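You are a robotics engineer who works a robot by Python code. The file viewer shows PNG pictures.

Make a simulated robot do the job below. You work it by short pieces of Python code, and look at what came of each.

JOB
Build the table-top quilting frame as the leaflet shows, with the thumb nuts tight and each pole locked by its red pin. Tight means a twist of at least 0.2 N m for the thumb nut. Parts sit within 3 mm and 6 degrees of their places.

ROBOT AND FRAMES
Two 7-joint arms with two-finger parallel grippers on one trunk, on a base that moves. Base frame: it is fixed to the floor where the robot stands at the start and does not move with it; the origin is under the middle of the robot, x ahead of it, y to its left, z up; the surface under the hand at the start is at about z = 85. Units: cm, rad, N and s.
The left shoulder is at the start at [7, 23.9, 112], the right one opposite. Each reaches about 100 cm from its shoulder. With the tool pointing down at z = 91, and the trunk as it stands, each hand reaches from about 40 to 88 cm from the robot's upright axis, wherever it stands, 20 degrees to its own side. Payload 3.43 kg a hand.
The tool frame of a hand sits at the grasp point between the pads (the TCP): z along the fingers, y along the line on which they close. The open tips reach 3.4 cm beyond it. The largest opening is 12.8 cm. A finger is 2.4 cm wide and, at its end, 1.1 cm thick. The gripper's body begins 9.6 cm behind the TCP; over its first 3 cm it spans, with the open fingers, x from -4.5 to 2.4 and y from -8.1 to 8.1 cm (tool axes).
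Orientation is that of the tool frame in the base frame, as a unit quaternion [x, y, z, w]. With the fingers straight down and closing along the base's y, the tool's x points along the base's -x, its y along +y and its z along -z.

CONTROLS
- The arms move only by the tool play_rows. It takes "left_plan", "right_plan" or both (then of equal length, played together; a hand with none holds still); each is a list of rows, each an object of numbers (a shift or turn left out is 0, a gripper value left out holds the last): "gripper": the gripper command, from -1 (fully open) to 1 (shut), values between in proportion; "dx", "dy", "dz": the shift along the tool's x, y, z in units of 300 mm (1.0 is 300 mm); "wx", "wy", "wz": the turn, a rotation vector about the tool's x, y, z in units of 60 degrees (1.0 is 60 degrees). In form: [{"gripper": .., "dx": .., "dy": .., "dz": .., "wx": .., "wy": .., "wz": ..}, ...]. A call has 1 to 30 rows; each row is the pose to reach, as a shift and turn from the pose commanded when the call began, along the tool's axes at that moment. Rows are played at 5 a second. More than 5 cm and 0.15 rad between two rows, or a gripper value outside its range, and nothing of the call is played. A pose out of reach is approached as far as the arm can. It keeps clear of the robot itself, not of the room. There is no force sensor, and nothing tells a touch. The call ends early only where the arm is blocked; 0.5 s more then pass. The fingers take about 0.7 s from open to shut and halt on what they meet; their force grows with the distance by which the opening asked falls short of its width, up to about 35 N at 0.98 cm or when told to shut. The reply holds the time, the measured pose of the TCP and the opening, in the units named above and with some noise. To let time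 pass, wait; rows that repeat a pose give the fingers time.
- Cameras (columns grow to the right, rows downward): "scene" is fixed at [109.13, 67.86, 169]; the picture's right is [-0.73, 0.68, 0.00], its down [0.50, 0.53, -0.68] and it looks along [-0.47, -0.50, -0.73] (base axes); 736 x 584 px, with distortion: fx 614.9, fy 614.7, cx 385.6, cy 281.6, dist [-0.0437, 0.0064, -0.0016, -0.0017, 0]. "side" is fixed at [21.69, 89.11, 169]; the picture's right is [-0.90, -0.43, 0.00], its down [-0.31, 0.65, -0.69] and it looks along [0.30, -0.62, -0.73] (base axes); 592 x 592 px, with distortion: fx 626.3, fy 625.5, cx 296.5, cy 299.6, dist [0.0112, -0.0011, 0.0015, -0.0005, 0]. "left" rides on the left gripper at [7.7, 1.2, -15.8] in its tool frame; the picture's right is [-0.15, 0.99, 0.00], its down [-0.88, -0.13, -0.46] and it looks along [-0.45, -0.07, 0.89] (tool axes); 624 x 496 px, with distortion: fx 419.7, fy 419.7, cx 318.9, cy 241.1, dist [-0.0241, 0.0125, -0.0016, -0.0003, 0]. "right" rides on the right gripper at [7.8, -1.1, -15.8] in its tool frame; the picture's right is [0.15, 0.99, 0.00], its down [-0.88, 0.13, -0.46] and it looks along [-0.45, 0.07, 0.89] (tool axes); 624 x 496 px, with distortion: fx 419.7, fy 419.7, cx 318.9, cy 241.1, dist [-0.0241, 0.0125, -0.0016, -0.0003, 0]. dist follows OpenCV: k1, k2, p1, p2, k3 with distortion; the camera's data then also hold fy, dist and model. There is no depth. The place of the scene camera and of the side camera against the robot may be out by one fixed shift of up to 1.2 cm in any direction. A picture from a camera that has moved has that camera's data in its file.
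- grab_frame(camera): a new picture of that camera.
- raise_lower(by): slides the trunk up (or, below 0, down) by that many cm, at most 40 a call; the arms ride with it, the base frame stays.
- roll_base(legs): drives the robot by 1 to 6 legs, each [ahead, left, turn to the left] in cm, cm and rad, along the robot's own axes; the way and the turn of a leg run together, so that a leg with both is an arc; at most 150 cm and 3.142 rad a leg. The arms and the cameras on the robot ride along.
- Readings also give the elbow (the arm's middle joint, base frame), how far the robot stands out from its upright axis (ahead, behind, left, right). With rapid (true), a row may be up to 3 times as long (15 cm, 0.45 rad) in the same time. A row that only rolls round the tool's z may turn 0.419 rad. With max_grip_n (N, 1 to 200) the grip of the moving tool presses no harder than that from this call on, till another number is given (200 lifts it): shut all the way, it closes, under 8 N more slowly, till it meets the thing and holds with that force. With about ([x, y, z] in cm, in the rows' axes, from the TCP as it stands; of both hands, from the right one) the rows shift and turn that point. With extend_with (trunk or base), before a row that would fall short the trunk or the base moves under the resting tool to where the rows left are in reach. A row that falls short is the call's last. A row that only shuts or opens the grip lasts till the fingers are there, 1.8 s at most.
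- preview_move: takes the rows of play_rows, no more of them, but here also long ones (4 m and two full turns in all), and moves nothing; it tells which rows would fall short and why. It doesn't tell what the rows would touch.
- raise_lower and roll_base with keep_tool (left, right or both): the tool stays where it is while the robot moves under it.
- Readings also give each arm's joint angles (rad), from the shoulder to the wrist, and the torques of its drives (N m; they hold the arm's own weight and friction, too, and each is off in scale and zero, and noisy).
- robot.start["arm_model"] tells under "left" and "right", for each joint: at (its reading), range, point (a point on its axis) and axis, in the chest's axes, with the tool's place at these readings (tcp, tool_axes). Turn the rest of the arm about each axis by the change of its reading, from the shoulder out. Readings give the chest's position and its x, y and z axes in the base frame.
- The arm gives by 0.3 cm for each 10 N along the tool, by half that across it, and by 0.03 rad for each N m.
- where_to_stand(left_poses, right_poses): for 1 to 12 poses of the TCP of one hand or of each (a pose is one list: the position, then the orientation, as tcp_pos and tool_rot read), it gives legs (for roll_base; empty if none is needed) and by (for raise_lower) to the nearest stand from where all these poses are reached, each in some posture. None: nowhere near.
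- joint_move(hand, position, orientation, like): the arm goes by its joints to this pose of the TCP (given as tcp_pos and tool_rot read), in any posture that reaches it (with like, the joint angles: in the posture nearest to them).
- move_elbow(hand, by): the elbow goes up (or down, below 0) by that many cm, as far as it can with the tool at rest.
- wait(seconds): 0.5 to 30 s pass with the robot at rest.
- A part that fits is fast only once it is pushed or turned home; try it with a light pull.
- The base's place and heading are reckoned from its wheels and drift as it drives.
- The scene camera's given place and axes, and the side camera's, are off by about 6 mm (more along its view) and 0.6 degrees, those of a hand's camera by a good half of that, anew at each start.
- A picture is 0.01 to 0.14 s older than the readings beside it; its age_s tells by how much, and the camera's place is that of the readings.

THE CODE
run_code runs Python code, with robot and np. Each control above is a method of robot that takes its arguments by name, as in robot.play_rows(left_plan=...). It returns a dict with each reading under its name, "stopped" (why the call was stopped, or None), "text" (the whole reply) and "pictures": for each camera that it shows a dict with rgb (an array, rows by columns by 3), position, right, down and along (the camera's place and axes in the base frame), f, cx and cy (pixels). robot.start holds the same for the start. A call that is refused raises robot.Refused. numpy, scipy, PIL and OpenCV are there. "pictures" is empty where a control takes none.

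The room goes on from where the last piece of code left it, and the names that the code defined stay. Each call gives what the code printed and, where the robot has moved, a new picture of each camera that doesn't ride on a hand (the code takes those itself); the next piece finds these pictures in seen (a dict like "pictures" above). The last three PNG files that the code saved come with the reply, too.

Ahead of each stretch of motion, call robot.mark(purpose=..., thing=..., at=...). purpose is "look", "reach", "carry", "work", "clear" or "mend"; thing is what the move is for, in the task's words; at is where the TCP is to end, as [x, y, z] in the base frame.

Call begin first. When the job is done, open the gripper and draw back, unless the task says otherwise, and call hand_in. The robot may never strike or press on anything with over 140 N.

Request:
begin()

```text
The code runs in /workdir/runs/start0.
time_s: 0.0
left_tcp_pos: [45.56, 52.19, 110.73]
left_tool_rot: [-0.001, 1.0, 0.0, 0.0]
left_width: 12.81
left_joint angles: [-0.113, 2.075, 0.278, 1.829, 2.089, -1.571, 0.36]
left_joint torques: [12.59, 19.74, 8.81, -4.66, -0.1, -0.15, -0.02]
left_elbow: [12.43, 60.98, 132.86]
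right_tcp_pos: [51.26, 9.83, 120.59]
right_tool_rot: [0.0, 1.0, 0.0, 0.0]
right_width: 12.8
right_joint angles: [1.97, -0.005, -1.204, 1.356, -1.227, 1.984, -1.632]
right_joint torques: [25.36, 4.51, 8.01, -3.47, 0.05, -0.09, -0.03]
right_elbow: [46.31, -20.86, 130.14]
trunk travel left (down, up): [-60.0, 34.0]
robot x, y, heading: [0.14, 0.31, 0.002]
stands out: [56.8, 29.9, 69.7, 30.4]
chest position: [0.33, 0.32, 111.94]
chest axes: [[1.0, 0.0, -0.0034], [0.0, 1.0, -0.0023], [0.0034, 0.0023, 1.0]]
at 0 s; pictures: scene, side
```

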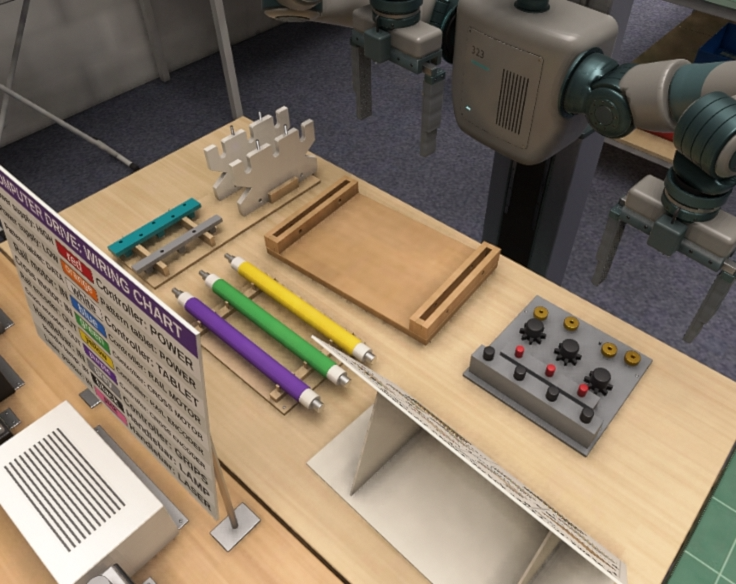

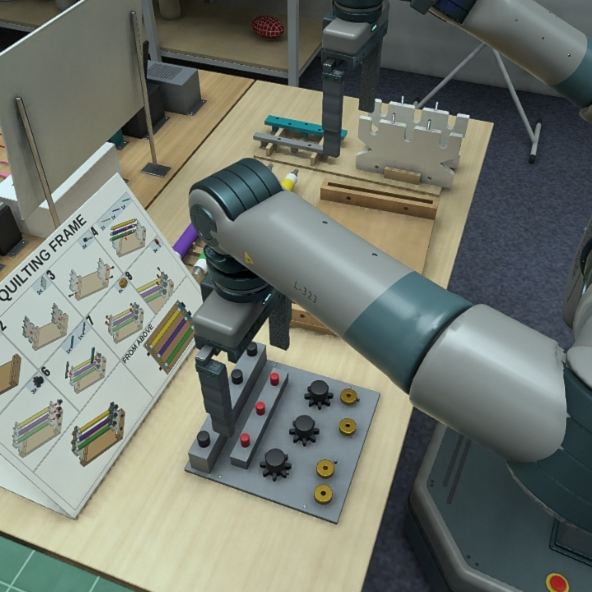

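```python
import numpy as np, cv2, os
from PIL import Image
print(robot.start.keys())
print(robot.start['arm_model'])
def sv(pic,name,scale=1,crop=None):
    im=Image.fromarray(pic['rgb'] if isinstance(pic,dict) else pic)
    if crop: im=im.crop(crop)
    if scale!=1: im=im.resize((int(im.width*scale),int(im.height*scale)),Image.LANCZOS)
    im.save(name)
P={}
for c in ['scene','side','left','right']:
    r=robot.grab_frame(camera=c)
    P[c]=r['pictures'][c]
    print(c,{k:v for k,v in P[c].items() if k!='rgb'})
sv(P['left'],'l.png',1.5); sv(P['right'],'r.png',1.5); sv(P['side'],'s.png',4,(0,160,230,530))
```

```text
dict_keys(['stopped', 'text', 'time_s', 'left_tcp_pos', 'left_tool_rot', 'left_width', 'left_joint angles', 'left_joint torques', 'left_elbow', 'right_tcp_pos', 'right_tool_rot', 'right_width', 'right_joint angles', 'right_joint torques', 'right_elbow', 'trunk travel left (down, up)', 'robot x, y, heading', 'stands out', 'chest position', 'chest axes', 'pictures', 'arm_model'])
{'left': {'at': [-0.11397, 2.07572, 0.27751, 1.82841, 2.08898, -1.57097, 0.35989], 'range': [[-1.15192, 2.96706], [-0.40143, 2.56563], [-2.56563, 2.56563], [0.03491, 2.51327], [-2.86234, 2.86234], [-2.00713, 2.00713], [-3.00197, 3.00197]], 'point': [[6.62, 16.08, 0.09], [6.62, 23.69, 0.11], [7.31, 34.93, 6.32], [12.12, 60.71, 21.22], [23.19, 59.57, 22.9], [44.62, 51.54, 23.0], [44.65, 51.56, 17.5]], 'axis': [[0.0, -1.0, -0.0023], [0.9939, 0.0003, -0.1104], [-0.0534, -0.8742, -0.4827], [0.1793, 0.4671, -0.8658], [-0.9363, 0.3511, -0.0044], [-0.3511, -0.9363, -0.0058], [-0.0061, -0.004, 1.0]], 'slides': [False, False, False, False, False, False, False], 'tcp': [44.76, 51.63, -0.6], 'tool_axes': [[-1.0, -0.001, -0.0061], [-0.0011, 1.0, 0.004], [0.0061, 0.004, -1.0]]}, 'right': {'at': [1.97135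, -0.00593, -1.20393, 1.35647, -1.22627, 1.98444, -1.63118], 'range': [[-1.15192, 2.96706], [-0.40143, 2.56563], [-2.56563, 2.56563], [0.03491, 2.51327], [-2.86234, 2.86234], [-2.00713, 2.00713], [-3.00197, 3.00197]], 'point': [[6.62, -16.58, 0.02], [6.62, -24.2, 0.0], [18.44, -24.13, 5.06], [45.54, -20.94, 17.92], [49.14, -11.74, 23.31], [50.35, 9.14, 32.6], [50.39, 9.16, 27.1]], 'axis': [[0.0, -1.0, -0.0023], [0.393, 0.0021, -0.9195], [0.9195, 0.005, 0.393], [-0.3649, -0.3607, 0.8583], [0.053, 0.9124, 0.4059], [-0.9982, 0.0604, -0.0054], [0.0057, 0.0039, -1.0]], 'slides': [False, False, False, False, False, False, False], 'tcp': [50.49, 9.23, 9.0], 'tool_axes': [[-1.0, 0.0, -0.0057], [0.0, 1.0, 0.0039], [0.0057, 0.0039, -1.0]]}}
scene {'position': array([109.13,  67.86, 169.  ]), 'right': array([-0.7314,  0.682 ,  0.    ]), 'down': array([ 0.4969,  0.5329, -0.6849]), 'along': array([-0.4671, -0.5009, -0.7286]), 'f': 614.9, 'cx': 385.6, 'cy': 281.6, 'fy': 614.7, 'dist': array([-0.0437,  0.0064, -0.0016, -0.0017,  0.    ]), 'model': 'radial', 'age_s': 0.043}
side {'position': array([ 21.69,  89.11, 169.  ]), 'right': array([-0.901 , -0.4338,  0.    ]), 'down': array([-0.3148,  0.6539, -0.688 ]), 'along': array([ 0.2985, -0.6199, -0.7257]), 'f': 626.3, 'cx': 296.5, 'cy': 299.6, 'fy': 625.5, 'dist': array([ 0.0112, -0.0011,  0.0015, -0.0005,  0.    ]), 'model': 'radial', 'age_s': 0.039}
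left {'position': array([ 37.9 ,  53.26, 126.67]), 'right': array([ 1.453e-01,  9.894e-01, -1.000e-04]), 'down': array([ 0.8803, -0.1292,  0.4566]), 'along': array([ 0.4517, -0.0664, -0.8897]), 'f': 419.7, 'cx': 318.9, 'cy': 241.1, 'fy': 419.7, 'dist': array([-0.0241,  0.0125, -0.0016, -0.0003,  0.    ]), 'model': 'radial', 'age_s': 0.039}
right {'position': array([ 43.66,   8.53, 136.46]), 'right': array([-1.464e-01,  9.892e-01, -4.000e-04]), 'down': array([0.8809, 0.1306, 0.4548]), 'along': array([ 0.45  ,  0.0662, -0.8905]), 'f': 419.7, 'cx': 318.9, 'cy': 241.1, 'fy': 419.7, 'dist': array([-0.0241,  0.0125, -0.0016, -0.0003,  0.    ]), 'model': 'radial', 'age_s': 0.032}
at 0 s; pictures: l.png, r.png, s.png
```

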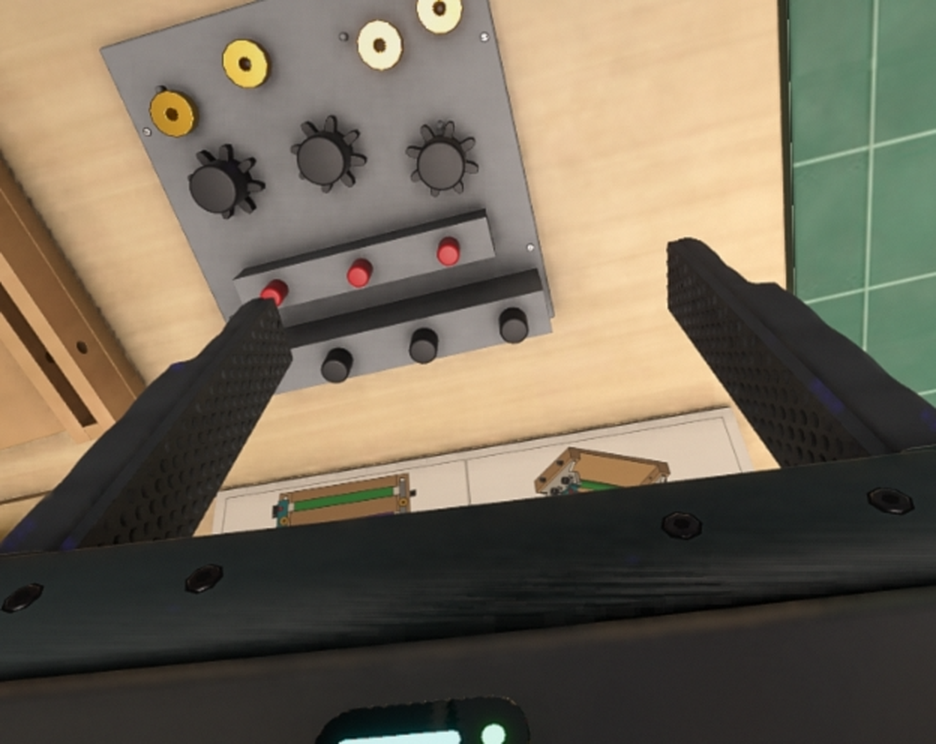

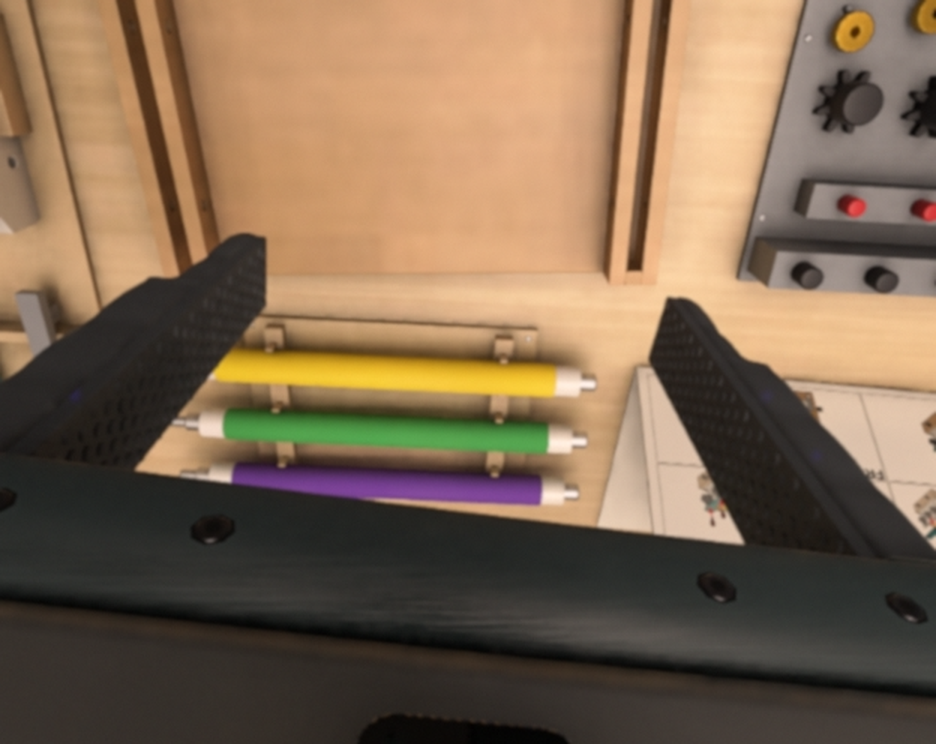

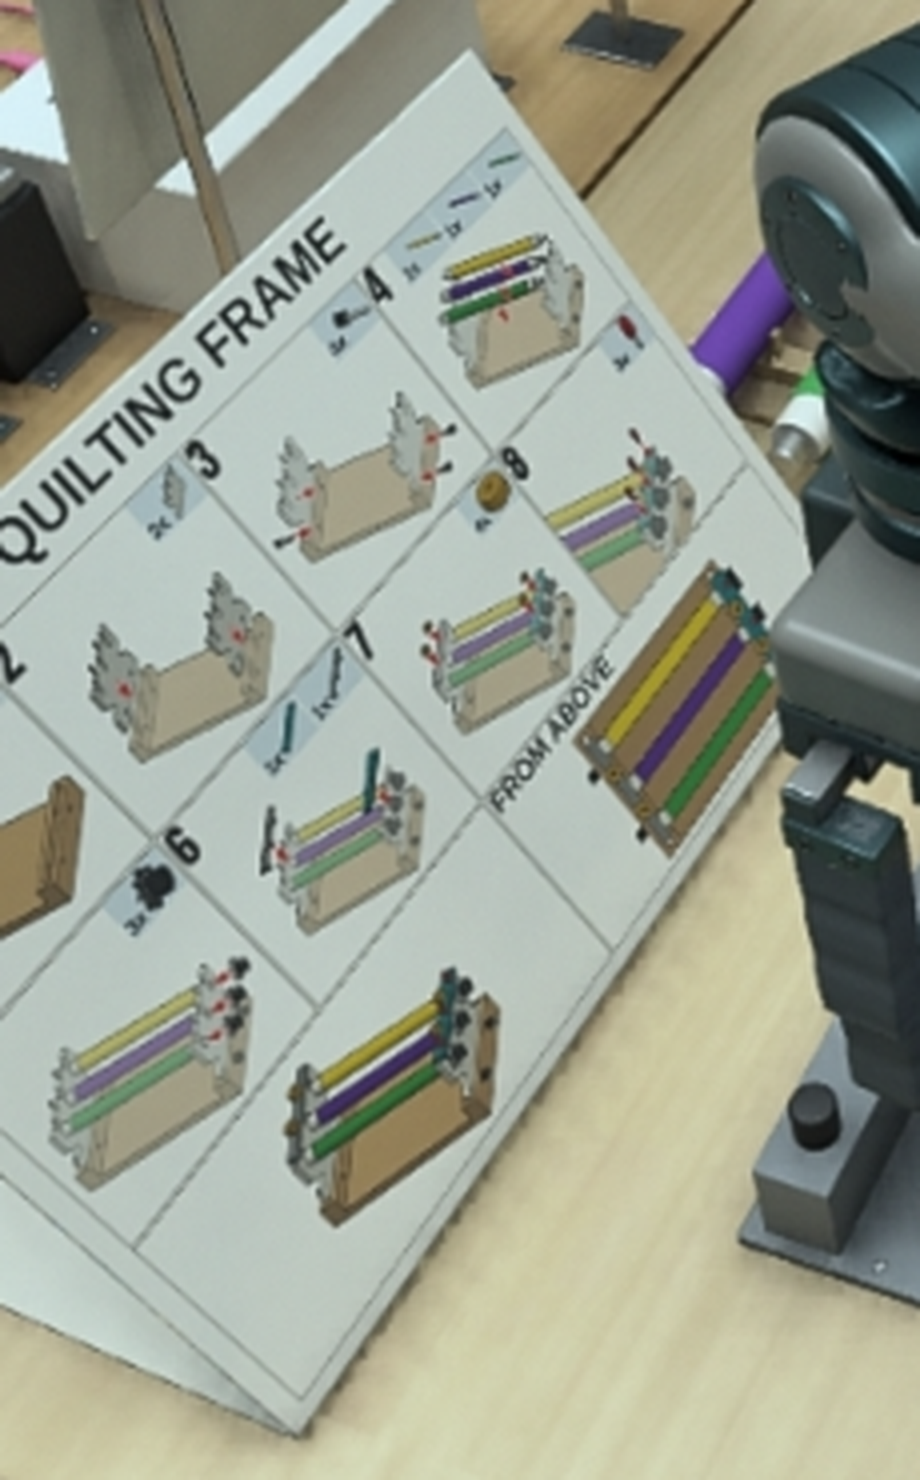

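```python
from scipy.spatial.transform import Rotation as Rot
def Kof(p): return np.array([[p['f'],0,p['cx']],[0,p['fy'],p['cy']],[0,0,1.]])
def Rof(p): return np.array([p['right'],p['down'],p['along']],float)
def ray(p,uv):
    x=cv2.undistortPoints(np.array(uv,float).reshape(-1,1,2),Kof(p),np.array(p['dist'],float)).reshape(-1,2)
    d=np.c_[x,np.ones(len(x))]@Rof(p)
    d/=np.linalg.norm(d,axis=1)[:,None]
    return d
def onz(p,uv,z):
    d=ray(p,uv); o=np.array(p['position'],float)
    t=(z-o[2])/d[:,2]
    r=o+d*t[:,None]
    return r[0] if np.ndim(uv)==1 else r
def proj(p,X):
    X=np.array(X,float); one=X.ndim==1
    Xc=(X.reshape(-1,3)-p['position'])@Rof(p).T
    uv,_=cv2.projectPoints(Xc,np.zeros(3),np.zeros(3),Kof(p),np.array(p['dist'],float))
    uv=uv.reshape(-1,2)
    return uv[0] if one else uv
def tri(obs):
    A=np.zeros((3,3));b=np.zeros(3)
    for p,uv in obs:
        d=ray(p,uv)[0];M=np.eye(3)-np.outer(d,d);A+=M;b+=M@p['position']
    X=np.linalg.solve(A,b)
    return X,[np.round(proj(p,X)-uv,1) for p,uv in obs]
np.set_printoptions(precision=2,suppress=True,linewidth=150)
def avg(cam,n=6):
    fs=[robot.grab_frame(camera=cam)['pictures'][cam] for _ in range(n)]
    p=dict(fs[-1]); p['rgb']=np.clip(np.mean([f['rgb'].astype(float) for f in fs],0)+.5,0,255).astype(np.uint8)
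    for k in ['position','right','down','along']:
        p[k]=np.mean([f[k] for f in fs],0)
    return p
from PIL import ImageDraw
def zoom(p,name,box,s=4,pts=None,grid=20,gamma=1.0):
    a=p['rgb'] if isinstance(p,dict) else p
    if gamma!=1: a=(255*(a/255.)**gamma).astype(np.uint8)
    im=Image.fromarray(a).crop(box); im=im.resize((int(im.width*s),int(im.height*s)),Image.BICUBIC)
    d=ImageDraw.Draw(im)
    if grid:
        for u in range((box[0]//grid+1)*grid,box[2],grid):
            x=(u-box[0]+.5)*s; d.line([x,0,x,6],fill=(255,0,0)); d.text((x+2,6),str(u),fill=(255,0,0))
        for v in range((box[1]//grid+1)*grid,box[3],grid):
            y=(v-box[1]+.5)*s; d.line([0,y,6,y],fill=(255,0,0)); d.text((8,y-5),str(v),fill=(255,0,0))
    if pts is not None:
        for u,v in np.array(pts).reshape(-1,2):
            x=(u-box[0]+.5)*s;y=(v-box[1]+.5)*s
            d.line([x-4,y,x+4,y],fill=(0,255,255));d.line([x,y-4,x,y+4],fill=(0,255,255))
    im.save(name)
S0={c:avg(c,8) for c in ['scene','side','left','right']}
zoom(S0['scene'],'a.png',(95,90,375,300),4.5)
zoom(S0['side'],'b.png',(235,80,485,240),5)
zoom(S0['scene'],'c.png',(400,230,670,460),4.5)
```

```text
at 0 s; pictures: a.png, b.png, c.png
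```

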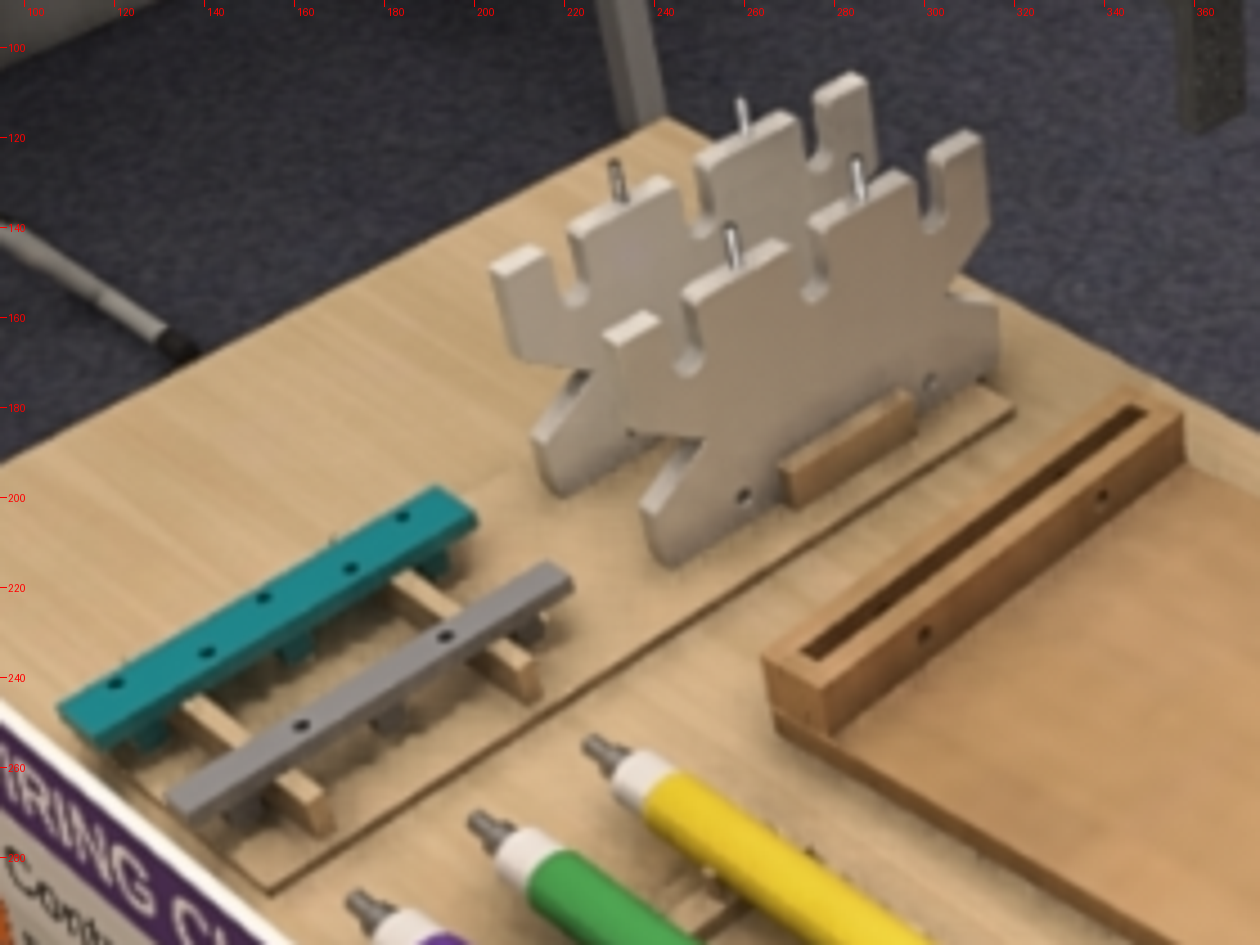

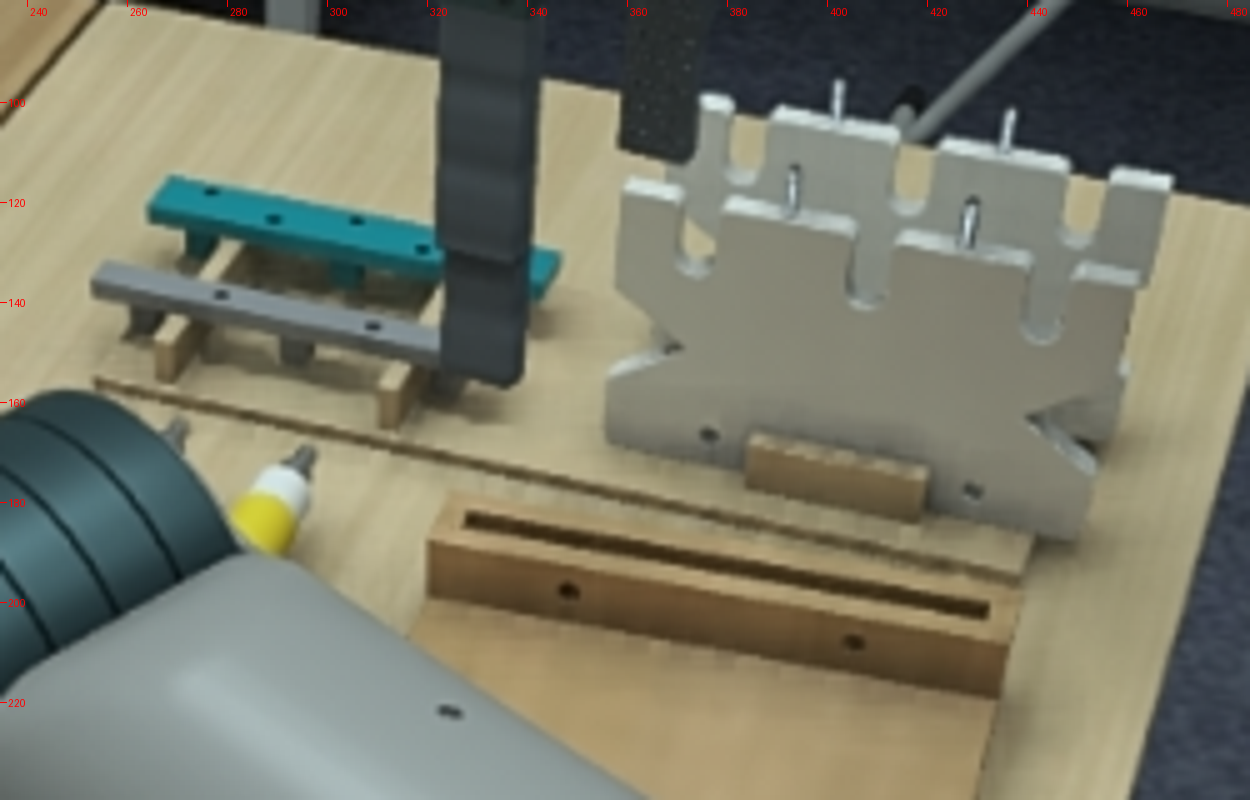

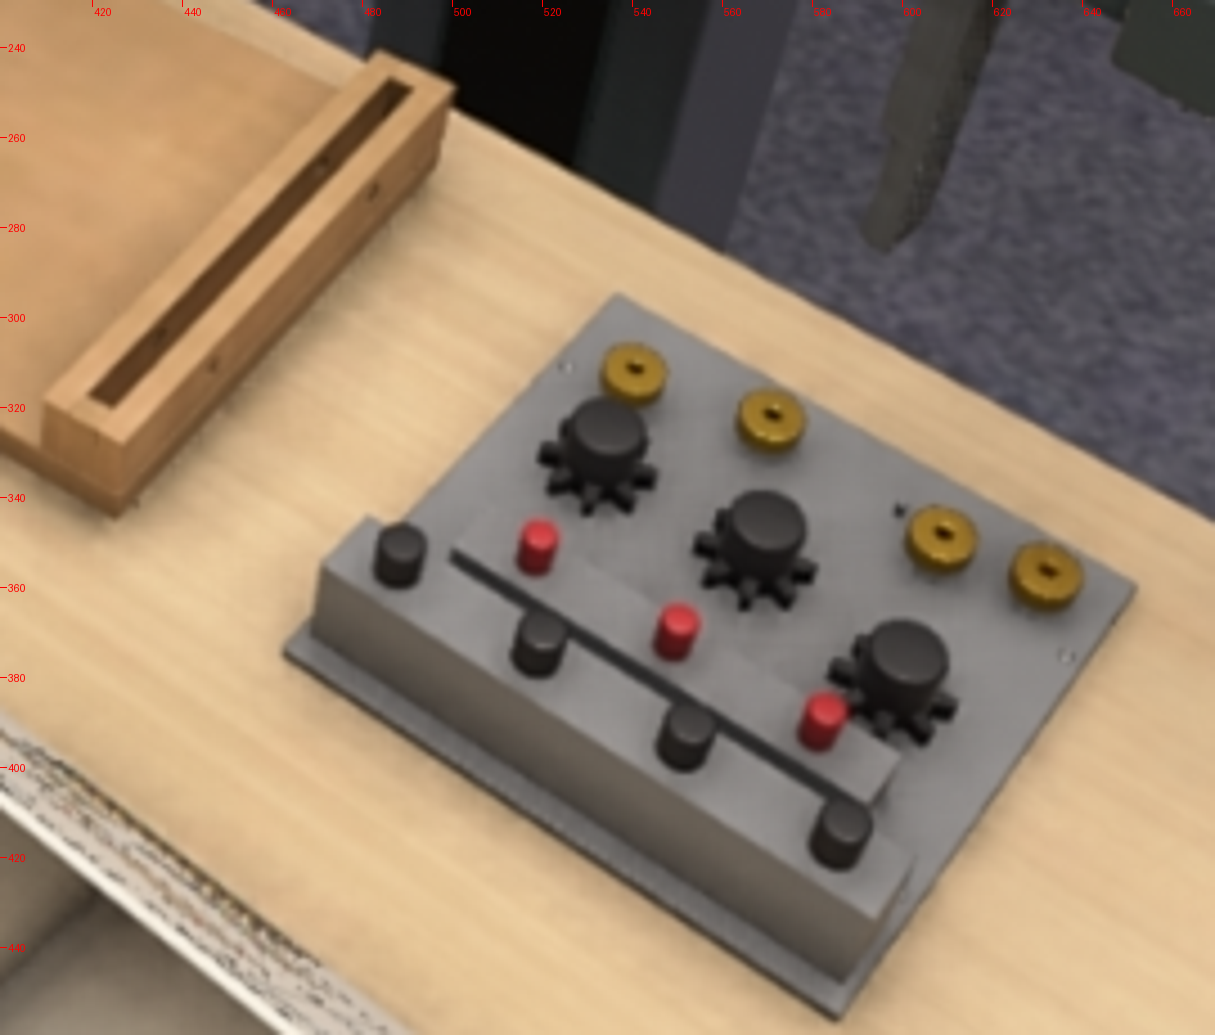

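```python
sc,sd,L0,R0=S0['scene'],S0['side'],S0['left'],S0['right']
print('top right',tri([(sc,(311,337)),(sd,(117.5,172))]))
print('bottom left',tri([(L0,(490,271)),(sd,(75,518))]))
print('bottom right',onz(R0,(425,243),85.3))
# nuts
for a,b,c in [((540.5,311),(348.5,395),(114.5,76)),((571,321.3),(347.5,426),(163.5,43)),((609,347.7),(325.5,467),(253,30)),((632.3,355.8),(323,493),(293,6))]:
    print(tri([(sc,a),(sd,b)]),tri([(sc,a),(sd,b),(L0,c)]))
for uv in [(243,115),(735,446),(620,584)]: print('table',onz(sc,uv,85))
for uv in [(493,123),(361,591),(0,535),(257,81)]: print('table side',onz(sd,uv,85))
```

```text
top right (array([ 83.83,  26.85, 109.97]), [array([-2.6, -6.5]), array([-2.8,  4.6])])
bottom left (array([64.83, 68.65, 86.64]), [array([-0. ,  0.7]), array([0.4, 0.4])])
bottom right [67.67 26.8  85.3 ]
(array([39.51, 33.8 , 85.16]), [array([-1.7, -3.6]), array([-2.5,  3.7])]) (array([39.37, 33.77, 85.05]), [array([-1.5, -3.7]), array([-1.6,  4.3]), array([0.3, 2.3])])
(array([37.47, 39.06, 85.09]), [array([-1.7, -3.3]), array([-2.4,  3.5])]) (array([37.34, 39.09, 85.01]), [array([-1.2, -3.3]), array([-1.7,  4.2]), array([-0.6,  2.3])])
(array([37.7 , 47.04, 85.27]), [array([-2.1, -3.6]), array([-2.8,  4. ])]) (array([37.56, 47.18, 85.26]), [array([-0.9, -3.6]), array([-2.3,  5.2]), array([-2.4,  3.3])])
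(array([36.37, 50.83, 85.31]), [array([-2. , -3.3]), array([-2.6,  3.7])]) (array([36.24, 51.  , 85.37]), [array([-0.6, -3.3]), array([-2.3,  4.9]), array([-2.8,  3.4])])
table [ 42.22 -56.71  85.  ]
table [39.83 71.59 85.  ]
table [69.79 70.4  85.  ]
table side [ 38.26 -59.56  85.  ]
table side [26.51 60.07 85.  ]
table side [73.39 74.47 85.  ]
table side [102.24 -53.04  85.  ]
at 0 s; pictures: none, as the robot has not moved
```

```python
rs=[robot.grab_frame(camera='left') for _ in range(12)]
print(rs[0].keys()); print(rs[0]['text'])
for k in ['left_tcp_pos','left_tool_rot','right_tcp_pos','right_tool_rot','left_width','robot x, y, heading','chest position','left_joint torques','left_joint angles','time_s']:
    if k in rs[0]:
        a=np.array([r[k] for r in rs],float); print(k,np.round(a.mean(0),4).tolist(),np.round(a.std(0),4).tolist())
a=np.array([r['pictures']['left']['position'] for r in rs]);print(a.mean(0),a.std(0))
def rect(p,o,ex,ey,w,h,ppc):
    xs,ys=np.meshgrid(np.arange(int(w*ppc))/ppc,np.arange(int(h*ppc))/ppc)
    X=np.array(o,float)+xs[...,None]*np.array(ex,float)+ys[...,None]*np.array(ey,float)
    Xc=(X-p['position'])@Rof(p).T
    x=Xc[...,0]/Xc[...,2];y=Xc[...,1]/Xc[...,2]
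    k1,k2,p1,p2,k3=p['dist'];r2=x*x+y*y;f=1+k1*r2+k2*r2*r2
    xd=x*f+2*p1*x*y+p2*(r2+2*x*x);yd=y*f+p1*(r2+2*y*y)+2*p2*x*y
    return cv2.remap(p['rgb'],(xd*p['f']+p['cx']).astype(np.float32),(yd*p['fy']+p['cy']).astype(np.float32),cv2.INTER_CUBIC)
BL=onz(sd,(75,518),85.5); TR=tri([(sc,(311,337)),(sd,(117.5,172))])[0]
ex=np.array([2.9,-41.8,0]);ex/=np.linalg.norm(ex)
up=TR-BL;up-=ex*(up@ex);print(np.linalg.norm(up),(TR-BL)@ex,up);H=np.linalg.norm(up);up/=H
sv(rect(sd,BL+up*(H+1)-ex*1,ex,-up,46,H+2,30),'a.png')
```

```text
dict_keys(['stopped', 'text', 'taken', 'pictures'])
taken
[ 37.9   53.26 126.67] [0. 0. 0.]
28.90798834115119 42.65385855624095 [15.36  1.07 24.47]
at 0 s; pictures: a.png
```

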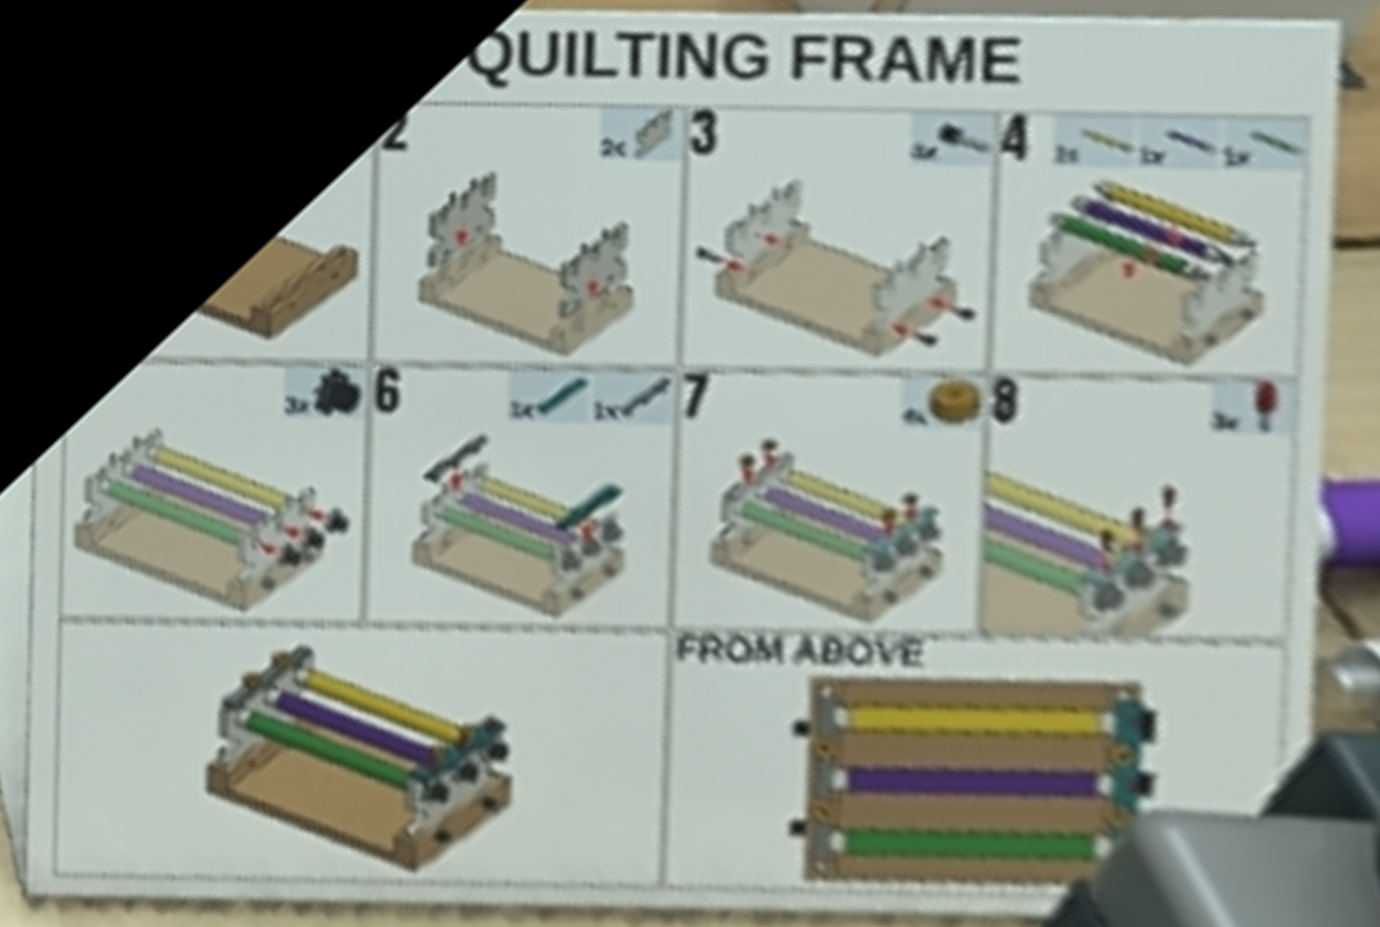

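```python
zoom(R0,'a.png',(0,0,320,340),3.5)
zoom(R0,'b.png',(300,0,624,340),3.5)
zoom(L0,'c.png',(0,0,400,310),3.2)
```

```text
at 0 s; pictures: a.png, b.png, c.png
```

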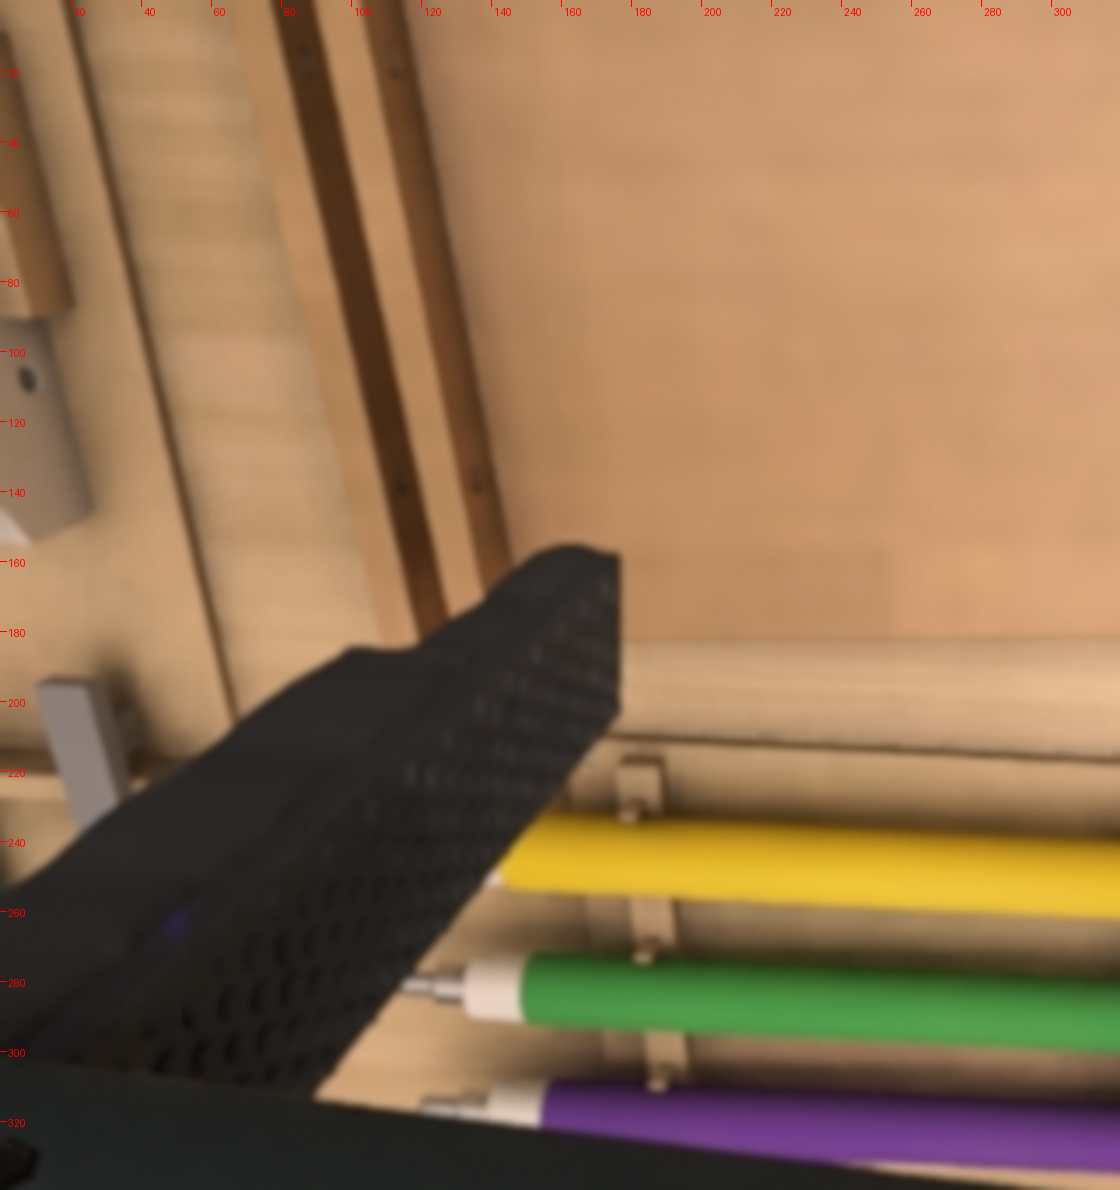

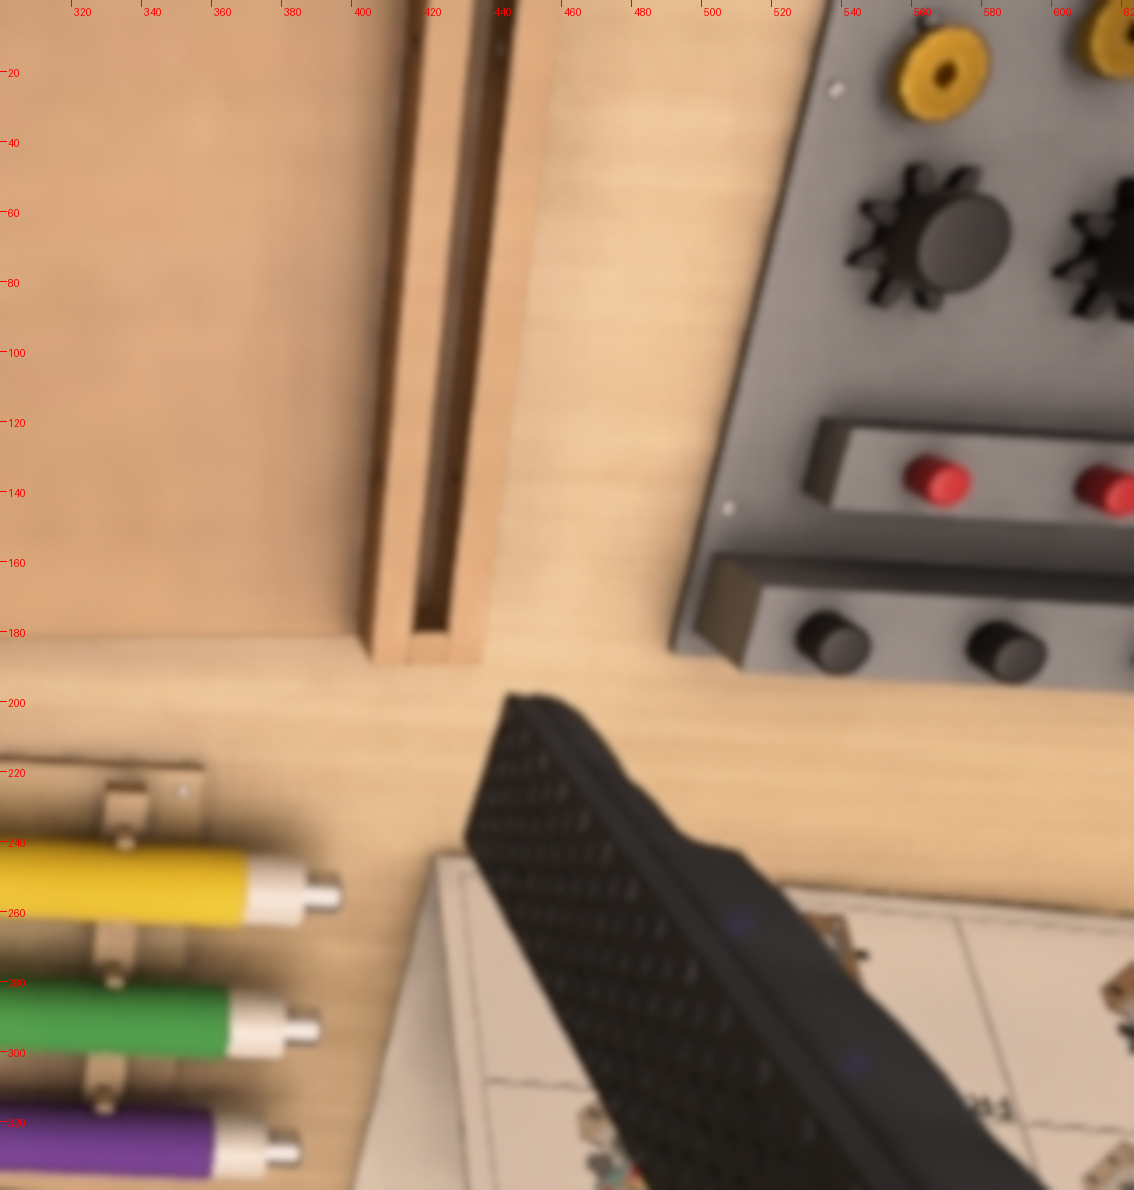

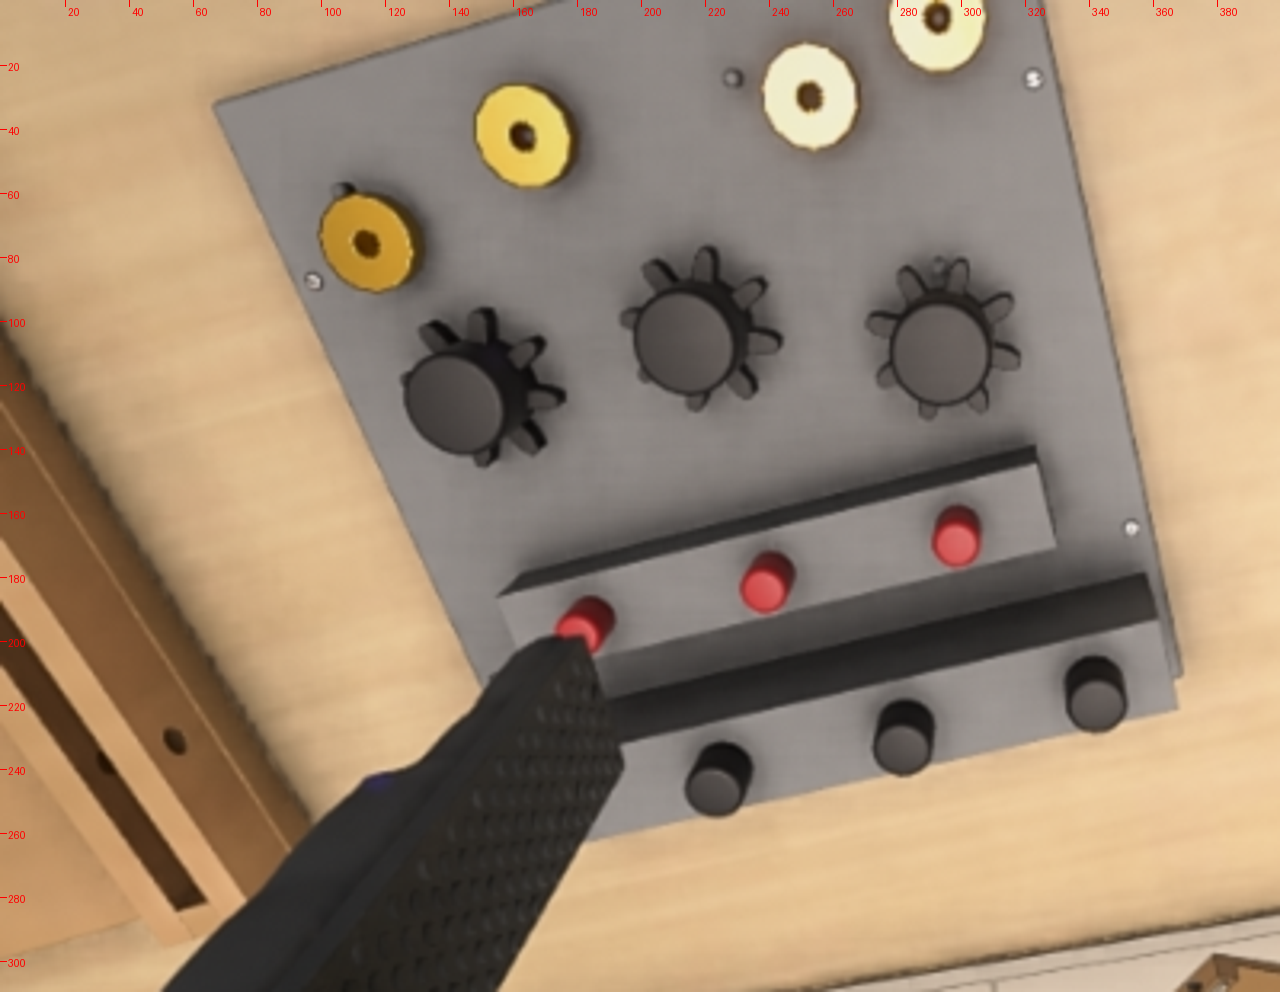

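```python
zoom(sc,'a.png',(160,235,400,425),5)
zoom(sd,'b.png',(175,290,395,530),4.5)
zoom(sc,'c.png',(255,165,515,355),4.6)
```

```text
at 0 s; pictures: a.png, b.png, c.png
```

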